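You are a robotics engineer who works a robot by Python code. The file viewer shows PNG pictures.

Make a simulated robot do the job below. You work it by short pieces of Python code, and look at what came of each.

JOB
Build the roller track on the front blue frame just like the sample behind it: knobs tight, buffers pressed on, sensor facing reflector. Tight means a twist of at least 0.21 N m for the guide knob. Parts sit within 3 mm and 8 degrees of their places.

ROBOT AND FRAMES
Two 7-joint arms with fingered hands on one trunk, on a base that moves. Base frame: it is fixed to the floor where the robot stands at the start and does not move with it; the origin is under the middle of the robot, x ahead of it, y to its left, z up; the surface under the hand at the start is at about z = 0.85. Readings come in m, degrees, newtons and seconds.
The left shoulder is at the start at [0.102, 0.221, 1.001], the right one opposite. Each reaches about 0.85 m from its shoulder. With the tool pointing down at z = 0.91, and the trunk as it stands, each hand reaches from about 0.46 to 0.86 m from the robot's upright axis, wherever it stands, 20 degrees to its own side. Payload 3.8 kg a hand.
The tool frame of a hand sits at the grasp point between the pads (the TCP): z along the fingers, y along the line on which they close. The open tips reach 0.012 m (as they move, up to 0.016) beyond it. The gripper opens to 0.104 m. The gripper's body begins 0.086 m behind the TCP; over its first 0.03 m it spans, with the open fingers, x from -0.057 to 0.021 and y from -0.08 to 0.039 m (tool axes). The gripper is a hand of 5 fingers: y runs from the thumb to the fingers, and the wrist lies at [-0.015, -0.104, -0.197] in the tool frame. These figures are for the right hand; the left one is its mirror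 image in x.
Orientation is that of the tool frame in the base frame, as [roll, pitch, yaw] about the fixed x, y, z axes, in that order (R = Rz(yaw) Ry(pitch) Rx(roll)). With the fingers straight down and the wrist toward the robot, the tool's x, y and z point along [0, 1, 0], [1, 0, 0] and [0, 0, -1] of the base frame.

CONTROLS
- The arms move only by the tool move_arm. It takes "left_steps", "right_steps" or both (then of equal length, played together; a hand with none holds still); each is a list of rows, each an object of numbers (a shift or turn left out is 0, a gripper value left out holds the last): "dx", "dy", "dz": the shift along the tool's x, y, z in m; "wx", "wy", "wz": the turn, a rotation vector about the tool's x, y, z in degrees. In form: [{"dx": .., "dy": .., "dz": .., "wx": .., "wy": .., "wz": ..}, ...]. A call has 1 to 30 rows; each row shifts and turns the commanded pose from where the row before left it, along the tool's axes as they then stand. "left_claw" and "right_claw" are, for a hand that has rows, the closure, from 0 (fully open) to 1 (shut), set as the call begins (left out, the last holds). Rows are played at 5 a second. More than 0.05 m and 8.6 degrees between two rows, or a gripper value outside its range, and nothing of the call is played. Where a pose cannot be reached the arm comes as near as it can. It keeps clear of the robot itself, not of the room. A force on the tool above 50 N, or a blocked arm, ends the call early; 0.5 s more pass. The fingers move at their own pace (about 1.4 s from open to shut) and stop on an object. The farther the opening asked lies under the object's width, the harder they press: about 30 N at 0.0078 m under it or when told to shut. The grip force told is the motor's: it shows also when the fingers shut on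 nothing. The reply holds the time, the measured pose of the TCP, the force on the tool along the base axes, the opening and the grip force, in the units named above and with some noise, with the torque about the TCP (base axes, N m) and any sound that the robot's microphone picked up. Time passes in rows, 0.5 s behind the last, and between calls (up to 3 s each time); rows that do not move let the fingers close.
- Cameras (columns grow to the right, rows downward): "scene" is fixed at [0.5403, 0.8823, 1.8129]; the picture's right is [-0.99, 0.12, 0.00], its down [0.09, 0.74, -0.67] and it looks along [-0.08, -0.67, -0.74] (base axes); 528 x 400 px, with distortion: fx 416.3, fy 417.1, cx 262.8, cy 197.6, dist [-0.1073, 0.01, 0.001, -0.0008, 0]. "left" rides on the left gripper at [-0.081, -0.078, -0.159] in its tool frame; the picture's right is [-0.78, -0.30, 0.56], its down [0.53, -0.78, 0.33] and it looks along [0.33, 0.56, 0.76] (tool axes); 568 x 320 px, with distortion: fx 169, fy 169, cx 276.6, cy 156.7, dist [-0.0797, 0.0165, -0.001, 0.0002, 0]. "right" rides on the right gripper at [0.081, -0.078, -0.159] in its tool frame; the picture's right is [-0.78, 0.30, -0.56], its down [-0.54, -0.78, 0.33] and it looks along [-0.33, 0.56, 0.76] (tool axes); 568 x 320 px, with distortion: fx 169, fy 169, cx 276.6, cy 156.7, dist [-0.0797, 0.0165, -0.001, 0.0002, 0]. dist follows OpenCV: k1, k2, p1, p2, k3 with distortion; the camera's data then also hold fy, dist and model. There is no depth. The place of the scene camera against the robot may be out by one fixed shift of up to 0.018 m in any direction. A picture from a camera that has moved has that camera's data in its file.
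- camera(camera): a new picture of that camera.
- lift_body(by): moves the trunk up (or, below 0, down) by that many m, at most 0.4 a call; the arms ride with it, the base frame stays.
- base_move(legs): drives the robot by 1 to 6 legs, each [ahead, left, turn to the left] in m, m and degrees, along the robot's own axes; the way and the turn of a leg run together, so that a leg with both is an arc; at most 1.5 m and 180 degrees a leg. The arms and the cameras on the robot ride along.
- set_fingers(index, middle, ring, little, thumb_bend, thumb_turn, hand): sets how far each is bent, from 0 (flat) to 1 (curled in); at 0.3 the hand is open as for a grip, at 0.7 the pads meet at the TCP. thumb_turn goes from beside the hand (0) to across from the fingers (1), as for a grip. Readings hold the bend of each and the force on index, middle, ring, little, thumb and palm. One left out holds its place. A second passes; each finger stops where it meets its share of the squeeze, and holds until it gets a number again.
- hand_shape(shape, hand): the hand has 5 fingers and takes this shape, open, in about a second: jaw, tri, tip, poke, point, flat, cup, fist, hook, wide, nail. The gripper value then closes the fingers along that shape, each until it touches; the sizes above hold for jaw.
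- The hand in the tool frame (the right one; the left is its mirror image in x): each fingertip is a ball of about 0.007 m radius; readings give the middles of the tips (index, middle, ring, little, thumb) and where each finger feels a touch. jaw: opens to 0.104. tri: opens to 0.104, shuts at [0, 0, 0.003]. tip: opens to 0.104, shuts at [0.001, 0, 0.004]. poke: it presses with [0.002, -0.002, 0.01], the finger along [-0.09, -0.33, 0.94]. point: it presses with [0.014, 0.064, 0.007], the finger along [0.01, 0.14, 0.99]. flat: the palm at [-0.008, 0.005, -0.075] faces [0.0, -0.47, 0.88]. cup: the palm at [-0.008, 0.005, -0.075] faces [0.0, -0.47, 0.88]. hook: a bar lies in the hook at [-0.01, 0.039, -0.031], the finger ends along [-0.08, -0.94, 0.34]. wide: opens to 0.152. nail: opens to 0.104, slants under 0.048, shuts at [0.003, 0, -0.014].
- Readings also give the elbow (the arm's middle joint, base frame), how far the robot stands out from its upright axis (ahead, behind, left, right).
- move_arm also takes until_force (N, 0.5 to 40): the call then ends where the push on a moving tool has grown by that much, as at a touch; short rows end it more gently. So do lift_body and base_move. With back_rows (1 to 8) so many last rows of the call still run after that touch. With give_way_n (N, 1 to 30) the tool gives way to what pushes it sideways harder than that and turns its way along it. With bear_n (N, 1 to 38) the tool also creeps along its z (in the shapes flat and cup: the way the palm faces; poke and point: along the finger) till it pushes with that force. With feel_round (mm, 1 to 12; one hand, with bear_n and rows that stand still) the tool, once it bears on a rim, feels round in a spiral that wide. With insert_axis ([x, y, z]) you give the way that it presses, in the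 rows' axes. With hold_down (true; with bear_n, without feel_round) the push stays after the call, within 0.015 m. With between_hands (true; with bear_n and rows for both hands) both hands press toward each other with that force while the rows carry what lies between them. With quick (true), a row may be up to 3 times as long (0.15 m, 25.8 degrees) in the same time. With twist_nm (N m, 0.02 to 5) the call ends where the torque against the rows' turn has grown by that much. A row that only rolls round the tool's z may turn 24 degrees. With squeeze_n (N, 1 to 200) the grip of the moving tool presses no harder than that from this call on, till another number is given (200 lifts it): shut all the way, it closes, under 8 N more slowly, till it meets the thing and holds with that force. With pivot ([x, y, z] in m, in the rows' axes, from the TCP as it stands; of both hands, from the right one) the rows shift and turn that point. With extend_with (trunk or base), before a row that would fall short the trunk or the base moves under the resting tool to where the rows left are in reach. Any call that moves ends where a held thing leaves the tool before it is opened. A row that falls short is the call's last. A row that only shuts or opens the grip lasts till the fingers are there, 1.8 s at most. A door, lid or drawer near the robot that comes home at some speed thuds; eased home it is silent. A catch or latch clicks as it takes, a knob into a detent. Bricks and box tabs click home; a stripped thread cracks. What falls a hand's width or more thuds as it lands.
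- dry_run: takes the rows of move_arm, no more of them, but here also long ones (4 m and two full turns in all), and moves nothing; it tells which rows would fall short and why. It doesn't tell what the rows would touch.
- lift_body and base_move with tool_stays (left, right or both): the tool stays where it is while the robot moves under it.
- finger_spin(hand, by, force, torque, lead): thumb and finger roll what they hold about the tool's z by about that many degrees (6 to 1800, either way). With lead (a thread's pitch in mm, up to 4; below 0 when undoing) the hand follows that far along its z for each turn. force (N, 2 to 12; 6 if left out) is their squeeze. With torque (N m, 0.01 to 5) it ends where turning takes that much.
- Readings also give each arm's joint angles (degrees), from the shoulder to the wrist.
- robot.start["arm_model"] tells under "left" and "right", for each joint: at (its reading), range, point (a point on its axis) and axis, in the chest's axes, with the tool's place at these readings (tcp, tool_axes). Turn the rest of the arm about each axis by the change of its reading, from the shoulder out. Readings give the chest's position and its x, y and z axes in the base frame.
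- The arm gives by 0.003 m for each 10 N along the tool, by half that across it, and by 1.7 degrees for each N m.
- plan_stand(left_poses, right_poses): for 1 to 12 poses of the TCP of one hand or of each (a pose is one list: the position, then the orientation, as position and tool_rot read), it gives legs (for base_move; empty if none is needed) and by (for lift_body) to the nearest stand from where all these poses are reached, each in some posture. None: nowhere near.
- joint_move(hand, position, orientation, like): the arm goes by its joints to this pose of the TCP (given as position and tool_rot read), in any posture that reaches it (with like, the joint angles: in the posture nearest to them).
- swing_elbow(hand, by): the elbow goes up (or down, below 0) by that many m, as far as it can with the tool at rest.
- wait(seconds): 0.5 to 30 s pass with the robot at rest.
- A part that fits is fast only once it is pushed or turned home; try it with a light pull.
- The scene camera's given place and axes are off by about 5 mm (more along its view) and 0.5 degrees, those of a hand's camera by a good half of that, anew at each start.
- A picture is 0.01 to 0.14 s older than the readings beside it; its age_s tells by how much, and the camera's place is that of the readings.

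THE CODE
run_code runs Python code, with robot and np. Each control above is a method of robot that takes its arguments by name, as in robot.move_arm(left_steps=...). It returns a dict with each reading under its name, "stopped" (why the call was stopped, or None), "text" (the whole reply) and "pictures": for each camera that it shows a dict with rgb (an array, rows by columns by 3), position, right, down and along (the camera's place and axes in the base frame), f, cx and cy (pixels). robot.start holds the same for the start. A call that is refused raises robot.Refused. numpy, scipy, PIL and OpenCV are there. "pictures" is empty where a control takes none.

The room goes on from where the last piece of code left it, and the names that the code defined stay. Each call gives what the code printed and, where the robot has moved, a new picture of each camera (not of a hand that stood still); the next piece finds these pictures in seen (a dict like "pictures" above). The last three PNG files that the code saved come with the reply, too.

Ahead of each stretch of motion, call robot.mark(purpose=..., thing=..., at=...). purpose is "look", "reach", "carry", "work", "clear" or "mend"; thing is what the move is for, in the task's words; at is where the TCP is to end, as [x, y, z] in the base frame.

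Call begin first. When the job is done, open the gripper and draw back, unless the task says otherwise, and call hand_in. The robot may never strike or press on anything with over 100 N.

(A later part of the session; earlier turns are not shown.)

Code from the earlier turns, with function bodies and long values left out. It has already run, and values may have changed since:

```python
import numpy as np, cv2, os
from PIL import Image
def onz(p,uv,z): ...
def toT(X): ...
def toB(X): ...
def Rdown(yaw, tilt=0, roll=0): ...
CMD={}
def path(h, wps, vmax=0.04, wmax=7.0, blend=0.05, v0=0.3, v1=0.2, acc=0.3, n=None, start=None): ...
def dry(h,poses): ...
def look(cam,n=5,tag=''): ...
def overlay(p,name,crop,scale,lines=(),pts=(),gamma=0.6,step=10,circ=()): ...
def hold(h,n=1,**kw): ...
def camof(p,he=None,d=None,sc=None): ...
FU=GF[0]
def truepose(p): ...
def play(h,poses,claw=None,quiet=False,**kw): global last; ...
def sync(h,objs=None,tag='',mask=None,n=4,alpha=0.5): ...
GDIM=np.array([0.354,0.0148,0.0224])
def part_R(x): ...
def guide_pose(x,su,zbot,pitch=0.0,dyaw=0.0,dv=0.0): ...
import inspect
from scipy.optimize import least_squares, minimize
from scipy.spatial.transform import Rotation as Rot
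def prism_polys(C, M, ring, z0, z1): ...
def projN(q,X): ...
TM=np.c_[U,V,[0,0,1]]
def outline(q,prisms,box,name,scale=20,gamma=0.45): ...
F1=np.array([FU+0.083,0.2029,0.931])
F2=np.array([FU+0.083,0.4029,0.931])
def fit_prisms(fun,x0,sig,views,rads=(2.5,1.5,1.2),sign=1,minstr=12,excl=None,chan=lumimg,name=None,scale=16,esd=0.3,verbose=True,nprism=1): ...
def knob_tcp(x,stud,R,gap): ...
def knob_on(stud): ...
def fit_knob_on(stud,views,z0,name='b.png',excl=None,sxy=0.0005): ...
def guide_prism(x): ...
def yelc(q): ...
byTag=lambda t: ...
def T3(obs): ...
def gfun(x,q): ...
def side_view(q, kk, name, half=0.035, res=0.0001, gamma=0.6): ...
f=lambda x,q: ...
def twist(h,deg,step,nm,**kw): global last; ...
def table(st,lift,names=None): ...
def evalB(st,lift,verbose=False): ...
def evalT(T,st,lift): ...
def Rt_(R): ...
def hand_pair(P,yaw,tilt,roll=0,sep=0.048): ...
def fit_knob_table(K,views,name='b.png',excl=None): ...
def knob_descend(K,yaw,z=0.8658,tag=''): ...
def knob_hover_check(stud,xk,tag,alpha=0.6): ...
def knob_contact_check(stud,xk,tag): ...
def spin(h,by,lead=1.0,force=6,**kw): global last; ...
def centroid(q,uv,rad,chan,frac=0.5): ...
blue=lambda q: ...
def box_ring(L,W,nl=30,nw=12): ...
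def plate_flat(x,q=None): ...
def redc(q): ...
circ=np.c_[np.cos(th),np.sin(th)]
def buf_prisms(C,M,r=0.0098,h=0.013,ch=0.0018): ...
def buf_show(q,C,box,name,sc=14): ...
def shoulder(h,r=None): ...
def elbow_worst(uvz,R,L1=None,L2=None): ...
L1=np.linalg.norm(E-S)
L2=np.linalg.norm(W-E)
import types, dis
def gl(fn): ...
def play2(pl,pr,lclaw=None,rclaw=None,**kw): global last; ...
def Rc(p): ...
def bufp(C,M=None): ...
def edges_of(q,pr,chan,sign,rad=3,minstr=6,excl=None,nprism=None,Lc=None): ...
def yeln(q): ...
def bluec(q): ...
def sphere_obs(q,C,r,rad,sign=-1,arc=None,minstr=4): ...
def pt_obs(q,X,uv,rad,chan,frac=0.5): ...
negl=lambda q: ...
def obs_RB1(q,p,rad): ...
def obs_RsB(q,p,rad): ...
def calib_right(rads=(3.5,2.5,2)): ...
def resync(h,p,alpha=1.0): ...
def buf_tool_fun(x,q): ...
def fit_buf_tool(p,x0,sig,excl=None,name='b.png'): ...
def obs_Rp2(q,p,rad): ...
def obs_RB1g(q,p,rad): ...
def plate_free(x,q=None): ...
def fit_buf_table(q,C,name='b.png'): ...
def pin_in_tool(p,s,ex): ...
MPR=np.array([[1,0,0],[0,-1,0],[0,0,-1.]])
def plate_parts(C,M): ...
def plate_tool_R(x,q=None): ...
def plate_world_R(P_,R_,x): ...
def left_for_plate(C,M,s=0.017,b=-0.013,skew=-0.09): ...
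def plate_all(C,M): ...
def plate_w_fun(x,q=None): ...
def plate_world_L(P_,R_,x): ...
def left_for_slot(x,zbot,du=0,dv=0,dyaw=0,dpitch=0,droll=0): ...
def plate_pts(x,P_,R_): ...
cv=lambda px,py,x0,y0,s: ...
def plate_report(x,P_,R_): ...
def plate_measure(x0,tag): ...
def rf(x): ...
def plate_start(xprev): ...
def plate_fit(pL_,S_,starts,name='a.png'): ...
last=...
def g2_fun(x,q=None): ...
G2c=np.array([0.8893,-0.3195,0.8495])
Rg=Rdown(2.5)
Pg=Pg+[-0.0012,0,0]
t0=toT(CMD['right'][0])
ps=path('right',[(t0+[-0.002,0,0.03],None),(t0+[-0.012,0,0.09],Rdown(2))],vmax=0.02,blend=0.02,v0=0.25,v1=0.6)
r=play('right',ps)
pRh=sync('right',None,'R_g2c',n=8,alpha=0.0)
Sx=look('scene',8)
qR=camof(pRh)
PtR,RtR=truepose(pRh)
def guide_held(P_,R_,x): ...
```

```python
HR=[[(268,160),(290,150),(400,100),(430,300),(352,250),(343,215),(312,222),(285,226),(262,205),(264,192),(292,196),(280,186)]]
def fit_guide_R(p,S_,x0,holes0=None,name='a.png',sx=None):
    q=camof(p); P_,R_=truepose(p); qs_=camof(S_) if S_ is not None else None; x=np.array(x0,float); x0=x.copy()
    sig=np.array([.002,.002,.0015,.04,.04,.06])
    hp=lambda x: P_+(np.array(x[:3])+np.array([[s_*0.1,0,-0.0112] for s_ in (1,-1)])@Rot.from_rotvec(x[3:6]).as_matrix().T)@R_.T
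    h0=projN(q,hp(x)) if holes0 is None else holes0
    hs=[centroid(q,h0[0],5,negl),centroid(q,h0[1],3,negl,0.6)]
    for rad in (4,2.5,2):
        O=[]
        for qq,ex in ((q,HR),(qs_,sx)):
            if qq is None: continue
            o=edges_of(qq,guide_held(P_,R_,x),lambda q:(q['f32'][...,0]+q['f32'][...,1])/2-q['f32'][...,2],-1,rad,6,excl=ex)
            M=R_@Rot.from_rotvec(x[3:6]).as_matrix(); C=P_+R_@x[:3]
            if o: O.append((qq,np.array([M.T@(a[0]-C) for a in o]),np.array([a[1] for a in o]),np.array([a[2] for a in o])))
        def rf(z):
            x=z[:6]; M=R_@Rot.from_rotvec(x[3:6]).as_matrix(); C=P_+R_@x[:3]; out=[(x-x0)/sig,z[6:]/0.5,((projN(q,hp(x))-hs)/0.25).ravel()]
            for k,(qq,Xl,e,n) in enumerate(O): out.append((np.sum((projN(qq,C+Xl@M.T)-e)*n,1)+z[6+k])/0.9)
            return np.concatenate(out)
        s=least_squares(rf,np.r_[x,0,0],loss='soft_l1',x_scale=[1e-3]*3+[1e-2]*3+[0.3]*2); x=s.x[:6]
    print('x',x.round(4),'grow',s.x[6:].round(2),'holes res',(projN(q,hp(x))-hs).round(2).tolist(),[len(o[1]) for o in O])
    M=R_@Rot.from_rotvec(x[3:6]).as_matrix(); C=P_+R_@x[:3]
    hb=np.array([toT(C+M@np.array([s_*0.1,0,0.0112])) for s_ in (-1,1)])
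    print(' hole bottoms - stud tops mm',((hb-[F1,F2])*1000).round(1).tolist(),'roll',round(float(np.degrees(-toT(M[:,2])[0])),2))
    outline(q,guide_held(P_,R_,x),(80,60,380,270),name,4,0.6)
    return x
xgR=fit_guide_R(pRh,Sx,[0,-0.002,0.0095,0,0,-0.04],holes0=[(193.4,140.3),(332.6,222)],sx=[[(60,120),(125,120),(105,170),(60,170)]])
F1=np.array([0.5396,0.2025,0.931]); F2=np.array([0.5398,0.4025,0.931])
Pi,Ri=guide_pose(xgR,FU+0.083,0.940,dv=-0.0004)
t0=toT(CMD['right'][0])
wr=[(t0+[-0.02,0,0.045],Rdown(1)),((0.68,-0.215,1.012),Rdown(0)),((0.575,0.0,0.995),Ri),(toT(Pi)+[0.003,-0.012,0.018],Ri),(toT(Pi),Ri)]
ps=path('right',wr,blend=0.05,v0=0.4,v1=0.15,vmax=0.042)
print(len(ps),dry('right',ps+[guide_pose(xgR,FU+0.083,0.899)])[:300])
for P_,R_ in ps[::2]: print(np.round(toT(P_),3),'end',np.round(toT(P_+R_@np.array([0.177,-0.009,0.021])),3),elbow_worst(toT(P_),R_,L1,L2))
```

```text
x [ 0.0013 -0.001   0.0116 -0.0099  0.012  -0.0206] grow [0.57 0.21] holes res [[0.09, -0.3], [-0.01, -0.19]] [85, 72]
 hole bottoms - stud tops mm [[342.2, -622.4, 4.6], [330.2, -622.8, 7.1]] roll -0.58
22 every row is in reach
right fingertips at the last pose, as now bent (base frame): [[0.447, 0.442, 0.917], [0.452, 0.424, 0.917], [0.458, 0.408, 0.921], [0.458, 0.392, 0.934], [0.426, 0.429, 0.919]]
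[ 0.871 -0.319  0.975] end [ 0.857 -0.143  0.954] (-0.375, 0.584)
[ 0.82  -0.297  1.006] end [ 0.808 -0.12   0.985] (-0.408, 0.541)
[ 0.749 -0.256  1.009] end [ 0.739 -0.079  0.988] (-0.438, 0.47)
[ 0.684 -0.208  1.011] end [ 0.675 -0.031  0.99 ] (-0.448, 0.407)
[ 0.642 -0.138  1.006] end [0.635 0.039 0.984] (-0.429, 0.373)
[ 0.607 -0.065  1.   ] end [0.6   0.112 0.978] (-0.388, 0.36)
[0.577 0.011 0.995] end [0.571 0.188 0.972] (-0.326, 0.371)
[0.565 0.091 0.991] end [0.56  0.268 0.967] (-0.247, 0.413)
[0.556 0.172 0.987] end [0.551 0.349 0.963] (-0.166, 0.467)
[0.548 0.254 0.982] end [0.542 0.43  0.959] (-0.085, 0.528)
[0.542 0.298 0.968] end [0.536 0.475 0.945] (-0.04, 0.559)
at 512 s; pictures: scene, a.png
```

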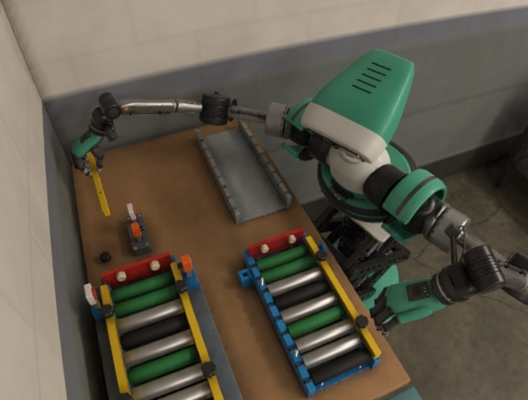

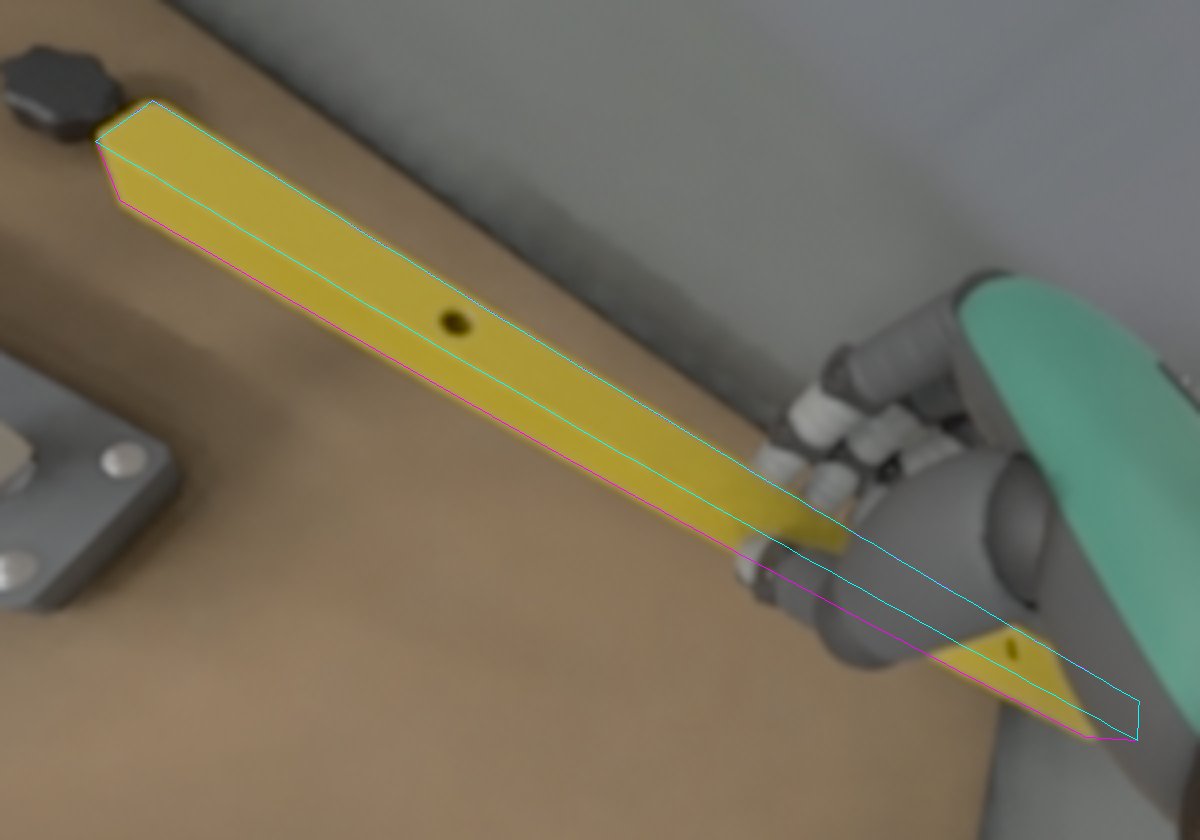

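```python
r=play('right',ps); print(r['right_fingertips'])
pRh=sync('right',None,'R_g2h',n=10,alpha=0.0); Sx=look('scene',10); pLh=sync('left',None,'L_g2h',n=10,alpha=0.0)
xgR2=fit_guide_R(pRh,None,xgR)
qR=camof(pRh); PtR,RtR=truepose(pRh)
studs=[prism_polys(toB(F_),TM,0.0027*circ,-0.0318,0) for F_ in (F1,F2)]
ims=[outline(qR,[studs[1]],(150,115,210,175),None,10,0.8),outline(qR,[studs[0]],(290,200,350,260),None,10,0.8)]
Image.fromarray(np.hstack(ims)).save('b.png')
outline(camof(pLh),guide_held(PtR,RtR,xgR2)+studs,(240,10,360,170),'c.png',7,0.7);
```

```text
t 517.2 stopped: None
right uvz [0.541  0.3006 0.962 ] F [ 0.   0.5 -1. ] T [-0.03  0.02  0.02] w 0.0083 gf 21.9 ff [13.2, 5.3, 2.0, 0.0, 20.4, 0.0] q [133.2, -15.1, -90.9, 63.5, -101.4, 97.2, -88.6] elb [ 0.438 -0.04   1.125]
 rows 22 err mm [ 0.1 -0.7 -0.8] deg [-0.2   0.14  0.35]
right_touch: [[0.0041, 0.0066, 0.0041], [-0.01, 0.0044, 0.0024], [-0.0268, 0.0019, -0.0007], -, [-0.0004, -0.01, 0.0027]]
[[0.0035, 0.0109, 0.0043], [-0.0112, 0.0093, 0.0031], [-0.0269, 0.007, -0.0004], [-0.0431, 0.0066, -0.0123], [0.0007, -0.0146, 0.0022]]
 true-cmd mm [-0.1 -1.4 -1.2] deg [-0.2   0.12  0.37]
 true-cmd mm [ 1.5  0.1 -0.6] deg [-0.01 -0.13 -0.04]
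x [ 0.0017  0.0007  0.0119 -0.0359  0.0385 -0.0192] grow [0.28 0.  ] holes res [[-0.0, 0.04], [0.18, -0.37]] [35]
 hole bottoms - stud tops mm [[2.5, -0.7, 5.2], [1.5, -0.7, 9.7]] roll -1.37
at 517 s; pictures: scene, right, a.png, b.png, c.png
```

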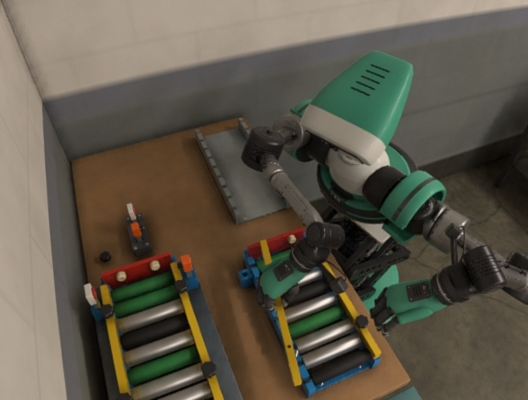

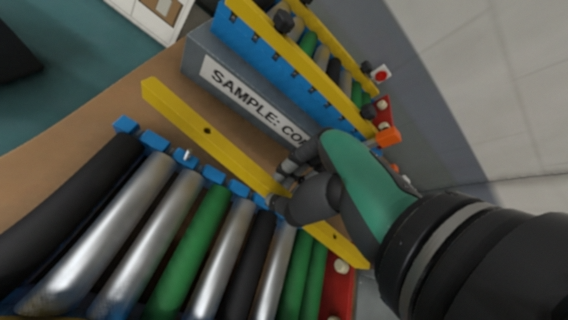

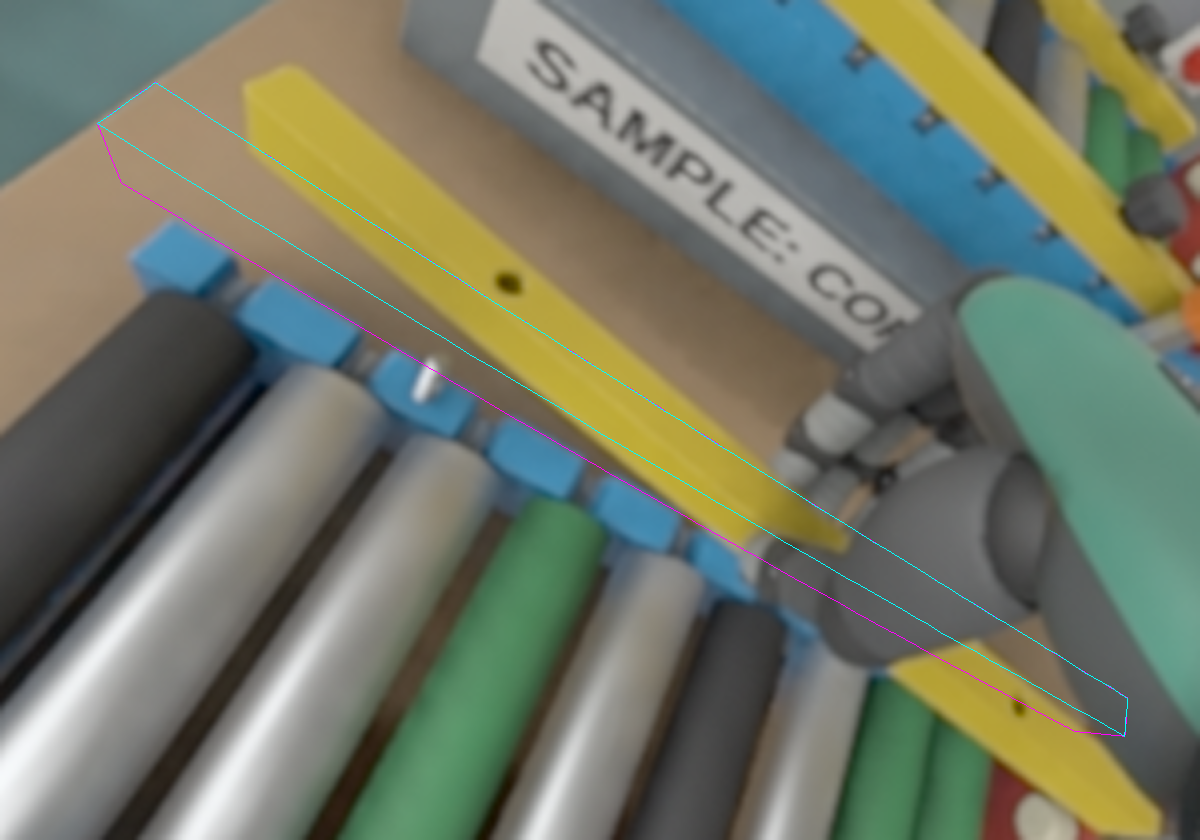

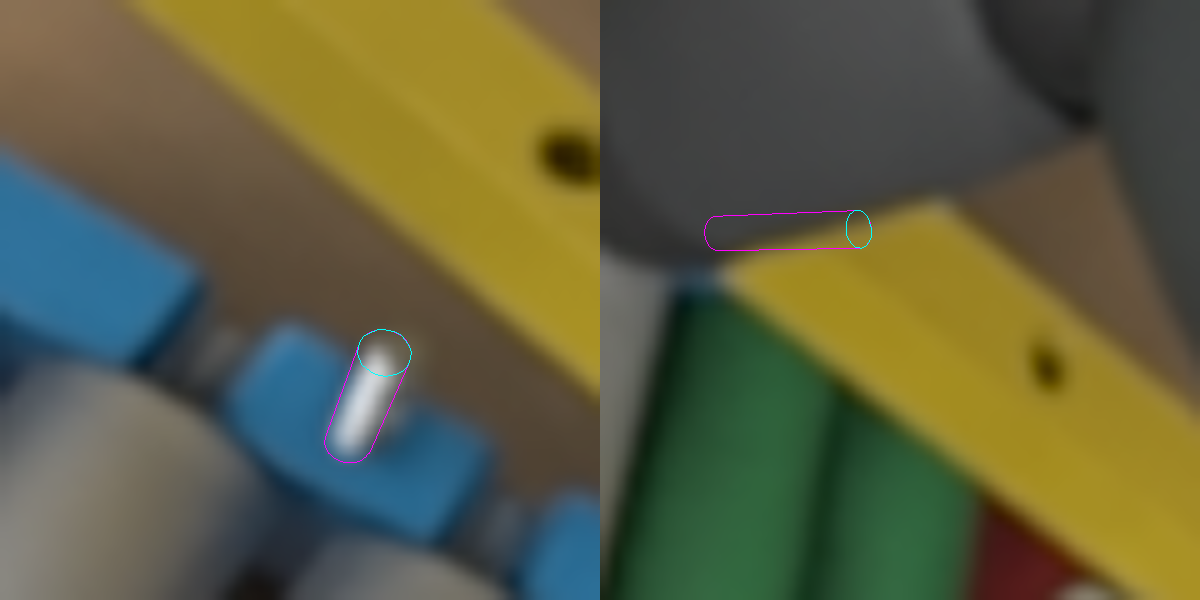

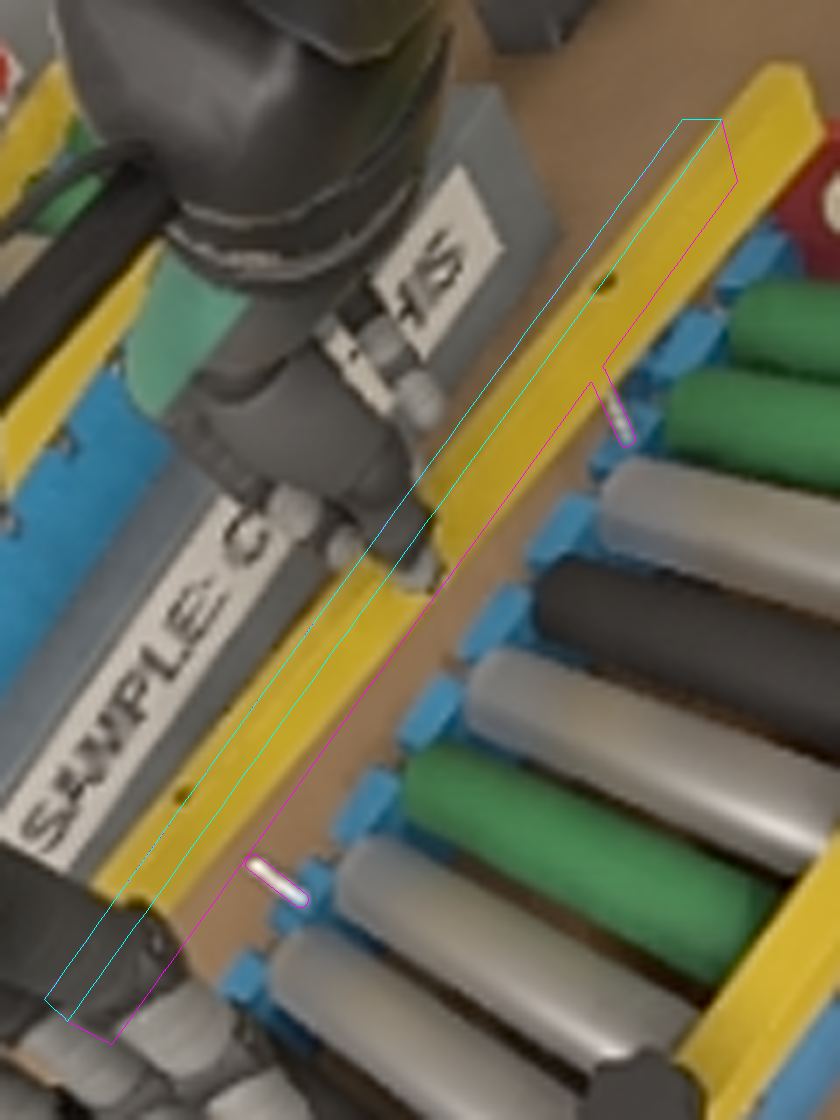

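```python
import inspect
from PIL import Image
import cv2
def savep(p,name,crop=None,scale=2,gamma=0.7):
    im=np.clip(p['f32']/255.,0,1)**gamma if p['f32'].max()>2 else np.clip(p['f32'],0,1)**gamma
    im=(im*255).astype(np.uint8)
    if crop: im=im[crop[1]:crop[3],crop[0]:crop[2]]
    im=cv2.resize(im,None,fx=scale,fy=scale,interpolation=cv2.INTER_CUBIC)
    Image.fromarray(im).save(name)
savep(pRh,'a.png'); savep(pLh,'b.png'); savep(Sx,'c.png')
print(HR)
print(xgR2, toT(CMD['right'][0]), last['text'])
```

```text
[[(268, 160), (290, 150), (400, 100), (430, 300), (352, 250), (343, 215), (312, 222), (285, 226), (262, 205), (264, 192), (292, 196), (280, 186)]]
[ 0.0017  0.0007  0.0119 -0.0359  0.0385 -0.0192] [0.5409 0.3013 0.9628] clock: 517.2
left_position: [0.2267, 0.5392, 1.0572]
left_tool_rot: [-179.8, 0.0, 80.2]
left_force: [0.0, 0.1, -0.5]
left_ft_torque: [0.0, 0.01, -0.02]
left_grip_width: 0.0271
left_grasp_force: 0.1
left_shape: jaw
left_bend: [0.58, 0.59, 0.59, 0.59, 0.59, 1.0]
left_finger forces: [0.0, 0.0, 0.0, 0.0, 0.0, 0.1]
left_fingertips: [[-0.0064, 0.0222, 0.0036], [0.011, 0.0209, 0.0048], [0.027, 0.0222, 0.0002], [0.0412, 0.0251, -0.0126], [0.0005, -0.0228, 0.0026]]
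left_joint angles: [87.0, 96.5, -26.5, 107.0, 120.7, -94.4, -17.0]
left_elbow: [-0.1142, 0.49, 1.0417]
right_position: [0.4425, 0.4327, 0.962]
right_tool_rot: [-179.3, 0.9, 104.4]
right_force: [-0.1, 0.5, -1.0]
right_ft_torque: [-0.03, 0.01, 0.02]
right_grip_width: 0.0083
right_grasp_force: 21.9
right_shape: jaw
right_bend: [0.67, 0.69, 0.7, 0.71, 0.63, 1.0]
right_finger forces: [13.2, 5.3, 2.0, 0.0, 20.4, 0.0]
right_fingertips: [[0.0035, 0.0109, 0.0043], [-0.0112, 0.0093, 0.0031], [-0.0269, 0.007, -0.0004], [-0.0431, 0.0066, -0.0123], [0.0007, -0.0146, 0.0022]]
right_touch: [[0.0041, 0.0066, 0.0041], [-0.01, 0.0044, 0.0024], [-0.0268, 0.0019, -0.0007], -, [-0.0004, -0.01, 0.0027]]
right_joint angles: [133.2, -15.1, -90.9, 63.5, -101.4, 97.2, -88.6]
right_elbow: [0.4329, 0.0773, 1.1254]
right joints allow a turn about the tool's z of: [10.0, -80.0]
trunk travel left (down, up): [-0.108, 0.349]
robot x, y, heading: [0.0752, 0.0009, 30.5]
stands out: [0.585, 0.367, 0.575, 0.348]
chest position: [0.1245, 0.0337, 1.0221]
chest axes: [[0.8183, 0.4821, -0.3128], [-0.5077, 0.8616, -0.0002], [0.2694, 0.159, 0.9498]]
at 517 s; pictures: a.png, b.png, c.png
```

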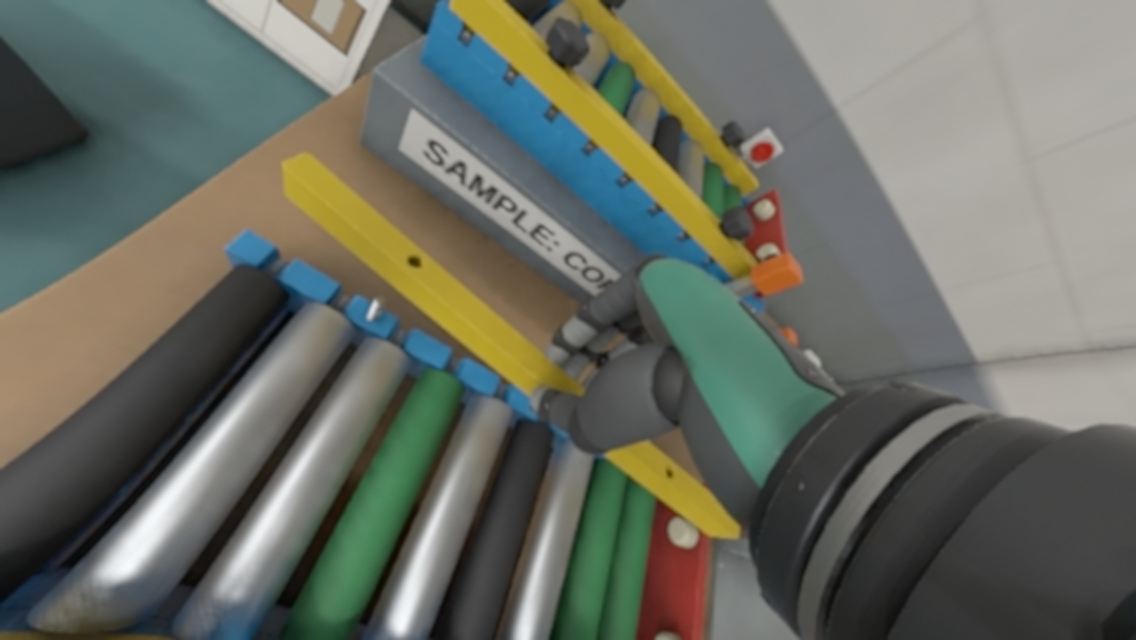

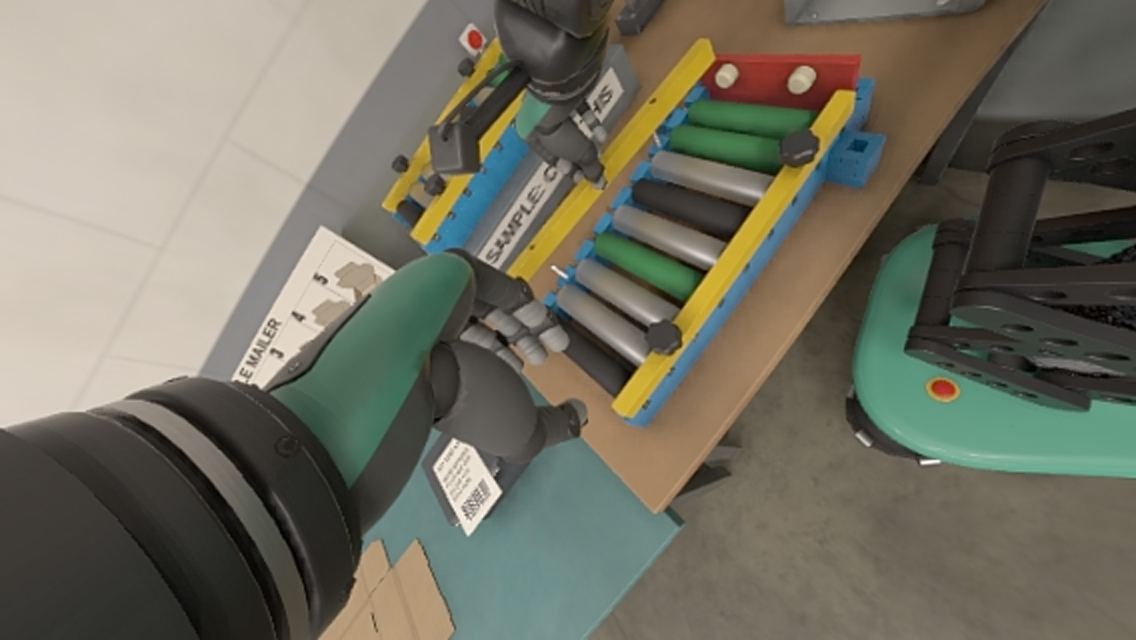

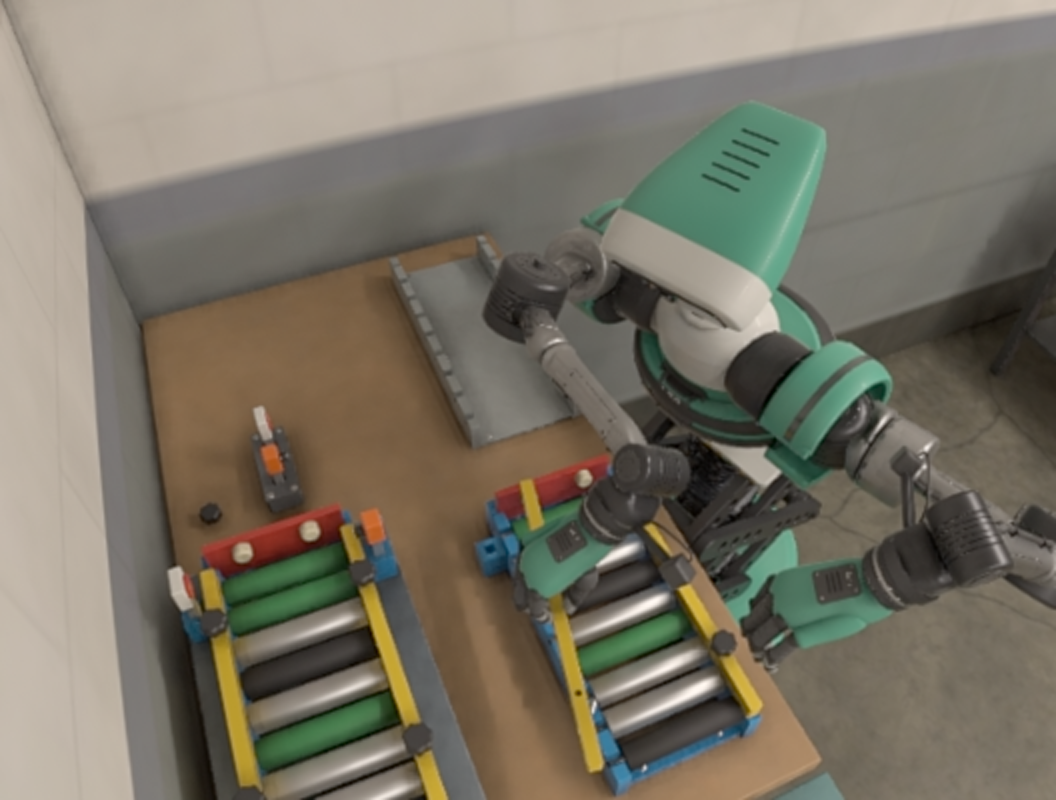

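```python
robot.mark(purpose='carry',thing='guide',at=toB([0.540,0.302,0.922]).tolist())
r=hold('right',3,claw=1.0,squeeze_n=15)
print(r['right_touch'],r['right_fingertips'])
pRh=sync('right',None,'R_g2h2',n=5,alpha=0.0); Sx=look('scene',5,'S_g2h2'); pLh=look('left',5,'L_g2h2')
sxp=[[(252,262),(290,235),(345,215),(345,270),(300,315),(255,315)]]
xg2=fit_guide_R(pRh,Sx,[0.001,0,0.0116,0,0.01,0.15],holes0=[(206.8,130.3),(334.2,236.2)],sx=sxp)
P_,R_=truepose(pRh)
outline(camof(Sx),guide_held(P_,R_,xg2),(230,220,340,400),'b.png',5,0.6)
outline(camof(pLh),guide_held(P_,R_,xg2),(230,5,380,160),'c.png',6,0.6)
```

```text
t 518.2 stopped: None
right uvz [0.5411 0.3008 0.9618] F [-1.1 -0.3 -1.3] T [-0.03  0.02 -0.01] w 0.0078 gf 15.1 ff [8.7, 2.6, 3.0, 0.1, 14.5, 0.0] q [133.2, -15.1, -90.9, 63.5, -101.5, 97.2, -88.6] elb [ 0.437 -0.038  1.127]
 rows 3 err mm [ 0.3 -0.6 -1. ] deg [-0.2   0.14  0.35]
left_mean force: [0.12, -0.22, -0.03] |right_mean force: [0.0, -0.18, -1.1] |right_touch: [[0.0058, 0.0039, 0.0039], [-0.0112, 0.0036, 0.0039], [-0.0265, 0.0041, -0.0003], -, [-0.002, -0.0121, 0.0023]]
[[0.0058, 0.0039, 0.0039], [-0.0112, 0.0036, 0.0039], [-0.0265, 0.0041, -0.0003], None, [-0.002, -0.0121, 0.0023]] [[0.0054, 0.0096, 0.0033], [-0.0104, 0.0086, 0.0032], [-0.0277, 0.0093, -0.0001], [-0.0431, 0.0066, -0.0123], [-0.0024, -0.017, 0.002]]
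 true-cmd mm [ 0.1 -1.1 -1.3] deg [-0.18  0.12  0.36]
x [-0.0029 -0.0017  0.0116  0.2278  0.0015  0.1605] grow [ 0.52 -0.05] holes res [[-0.08, 0.05], [-0.05, 0.05]] [6, 5]
 hole bottoms - stud tops mm [[-20.5, -3.7, 11.4], [14.1, -6.9, 4.6]] roll 13.52
at 518 s; pictures: scene, a.png, b.png, c.png
```

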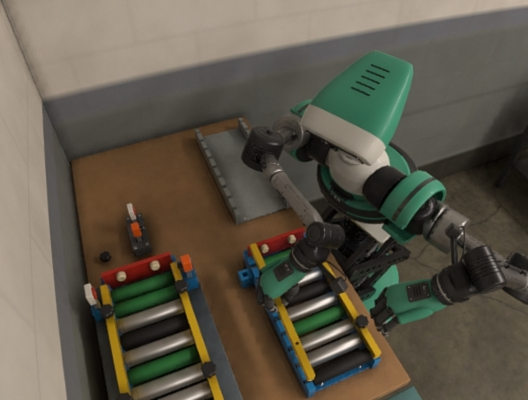

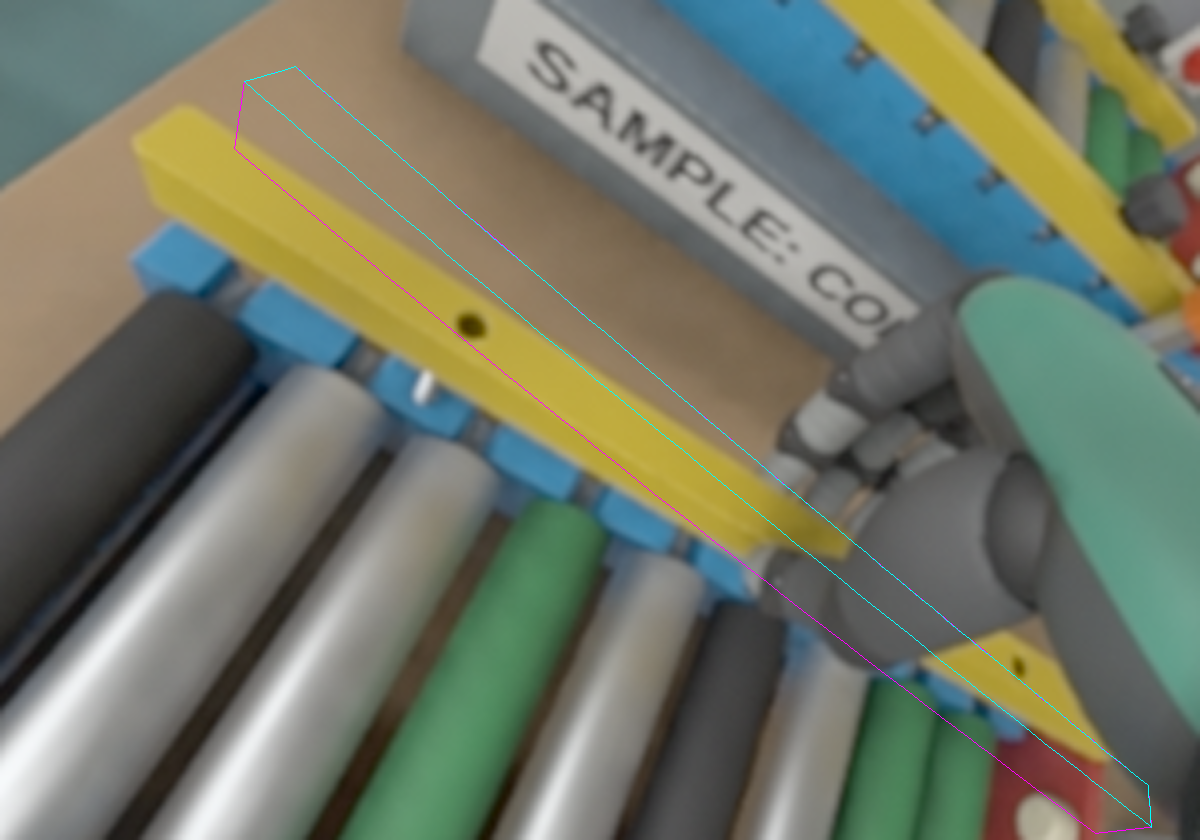

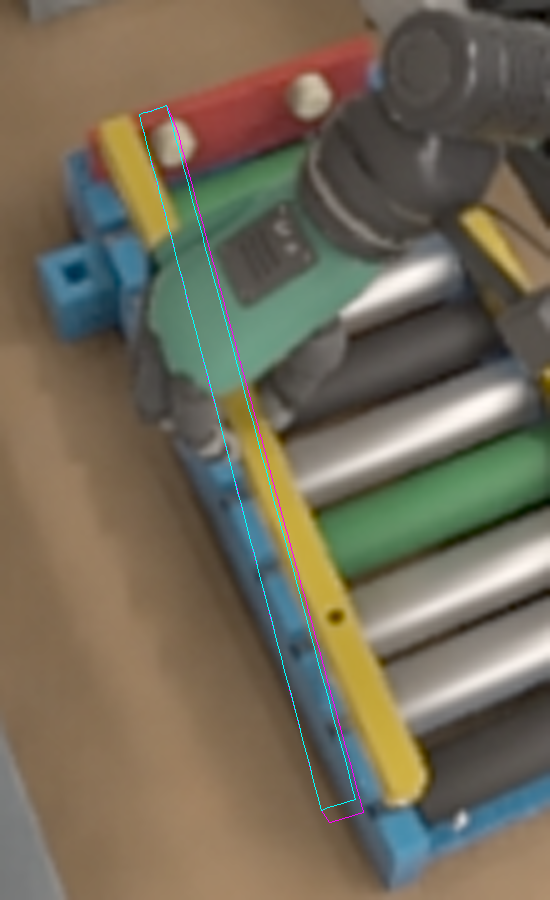

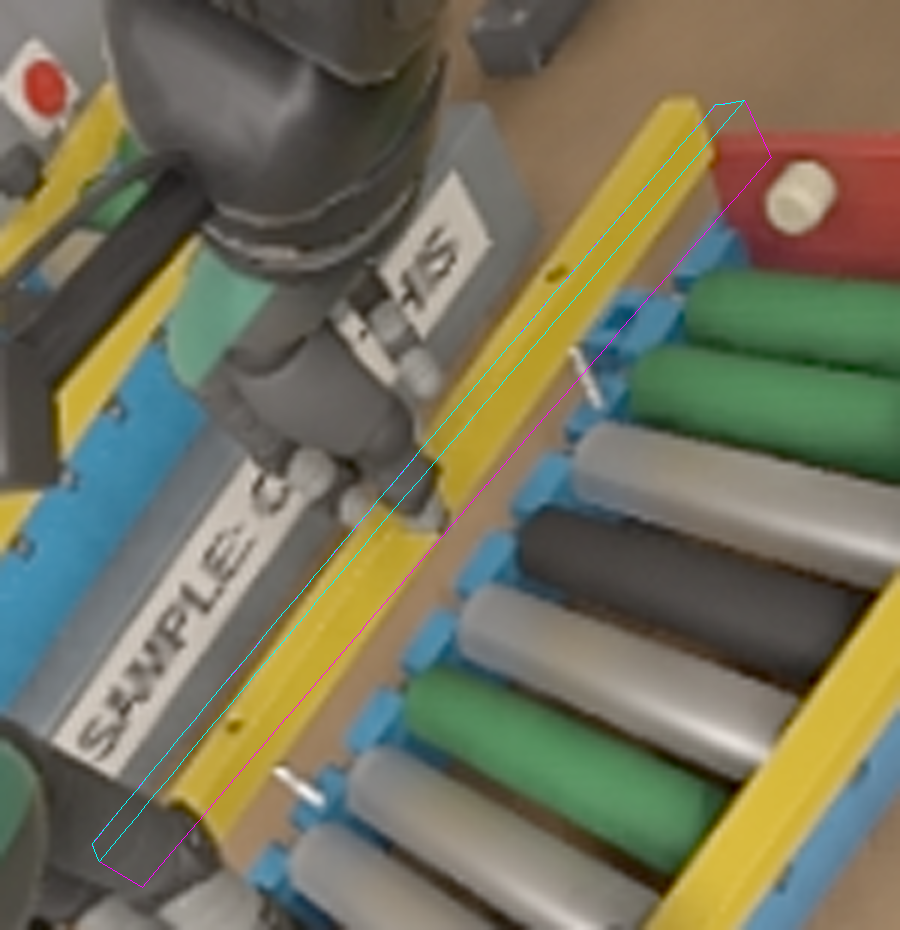

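```python
xg2=fit_guide_R(pRh,Sx,[0.001,-0.004,0.0116,0,0.01,0.0],holes0=[(197.3,140.8),(334.0,226.0)],sx=sxp)
P_,R_=truepose(pRh)
outline(camof(Sx),guide_held(P_,R_,xg2),(230,220,340,400),'b.png',5,0.6)
outline(camof(pLh),guide_held(P_,R_,xg2),(230,5,380,160),'c.png',6,0.6)
```

```text
x [-0.0022 -0.0035  0.0091  0.0152 -0.0007  0.013 ] grow [0.03 0.1 ] holes res [[0.07, -0.46], [1.48, 0.26]] [82, 74]
 hole bottoms - stud tops mm [[-5.4, -4.7, 11.9], [0.1, -4.8, 8.6]] roll 1.55
at 518 s; pictures: a.png, b.png, c.png
```

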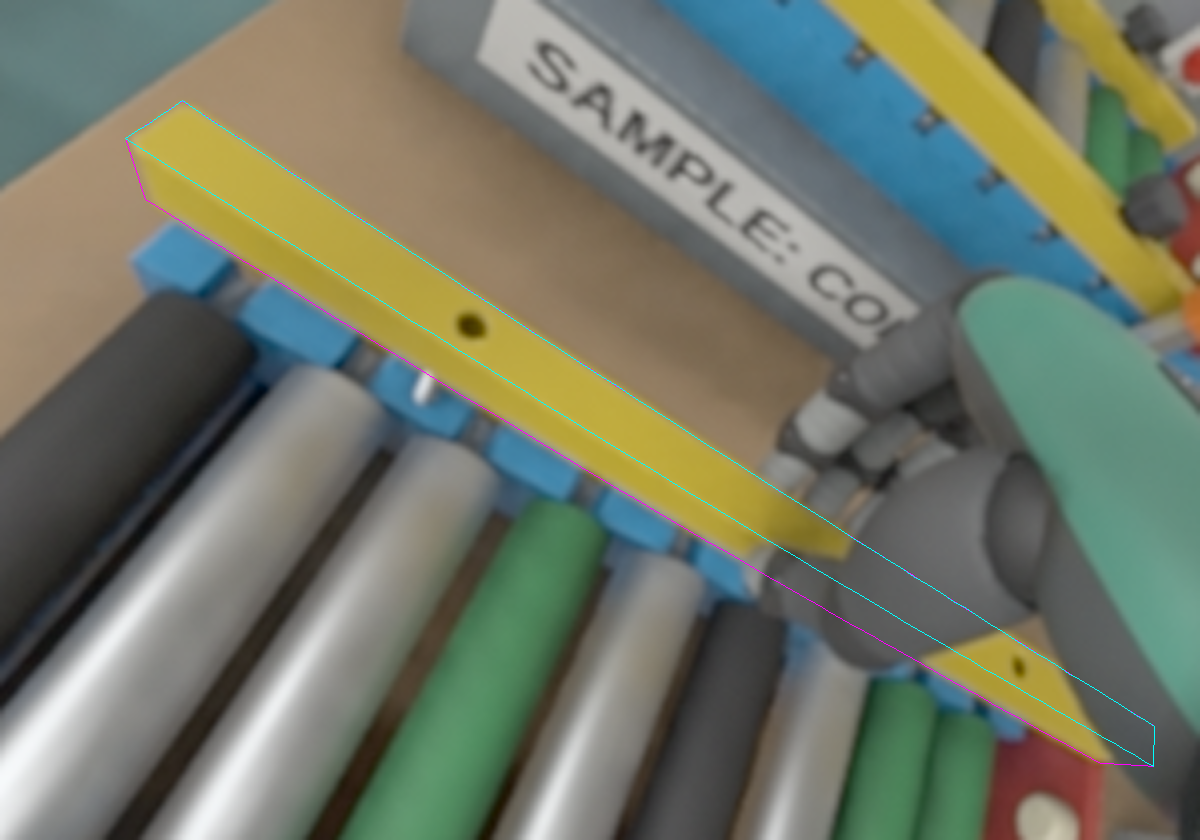

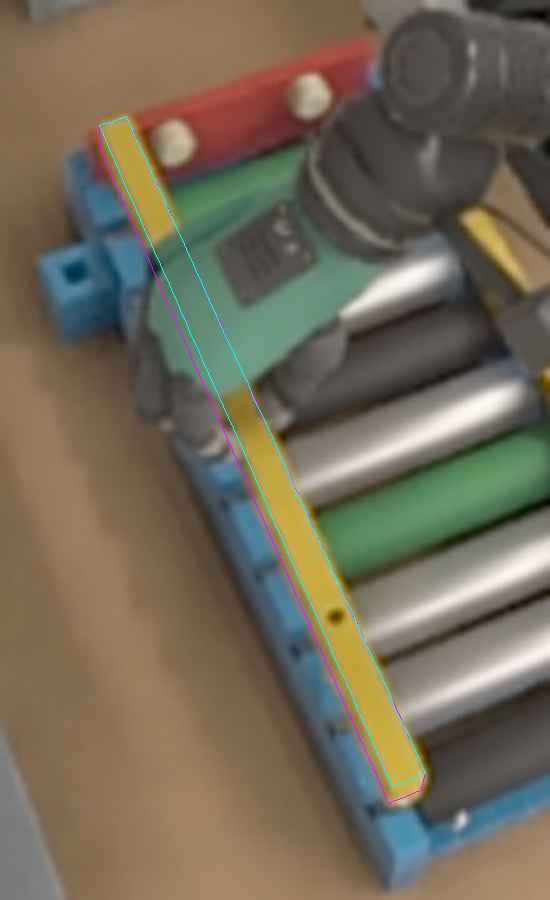

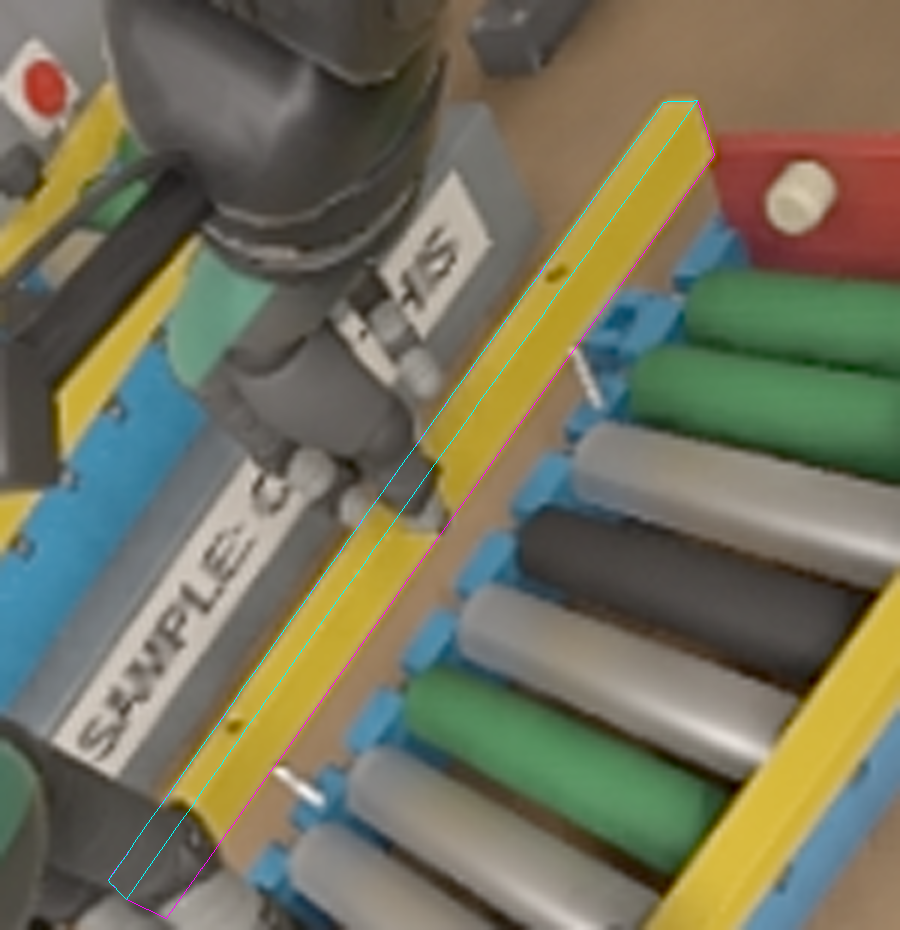

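```python
print(F1,F2,GDIM)
def studlines(): return [[F1-[0,0,0.0318],F1],[F2-[0,0,0.0318],F2]]
qR,qL,qS=camof(pRh),camof(pLh),camof(Sx)
M=R_@part_R(xg2); C=P_+R_@xg2[:3]
hts=[toT(C+M@np.array([s_*0.1,0,-0.0112])) for s_ in (-1,1)]
overlay(qR,'a.png',(170,120,230,175),16,lines=studlines(),pts=hts)
overlay(qL,'b.png',(255,35,345,150),9,lines=studlines(),pts=hts)
overlay(qR,'c.png',(300,205,360,260),16,lines=studlines(),pts=hts)
```

```text
[0.5396 0.2025 0.931 ] [0.5398 0.4025 0.931 ] [0.354  0.0148 0.0224]
at 518 s; pictures: a.png, b.png, c.png
```

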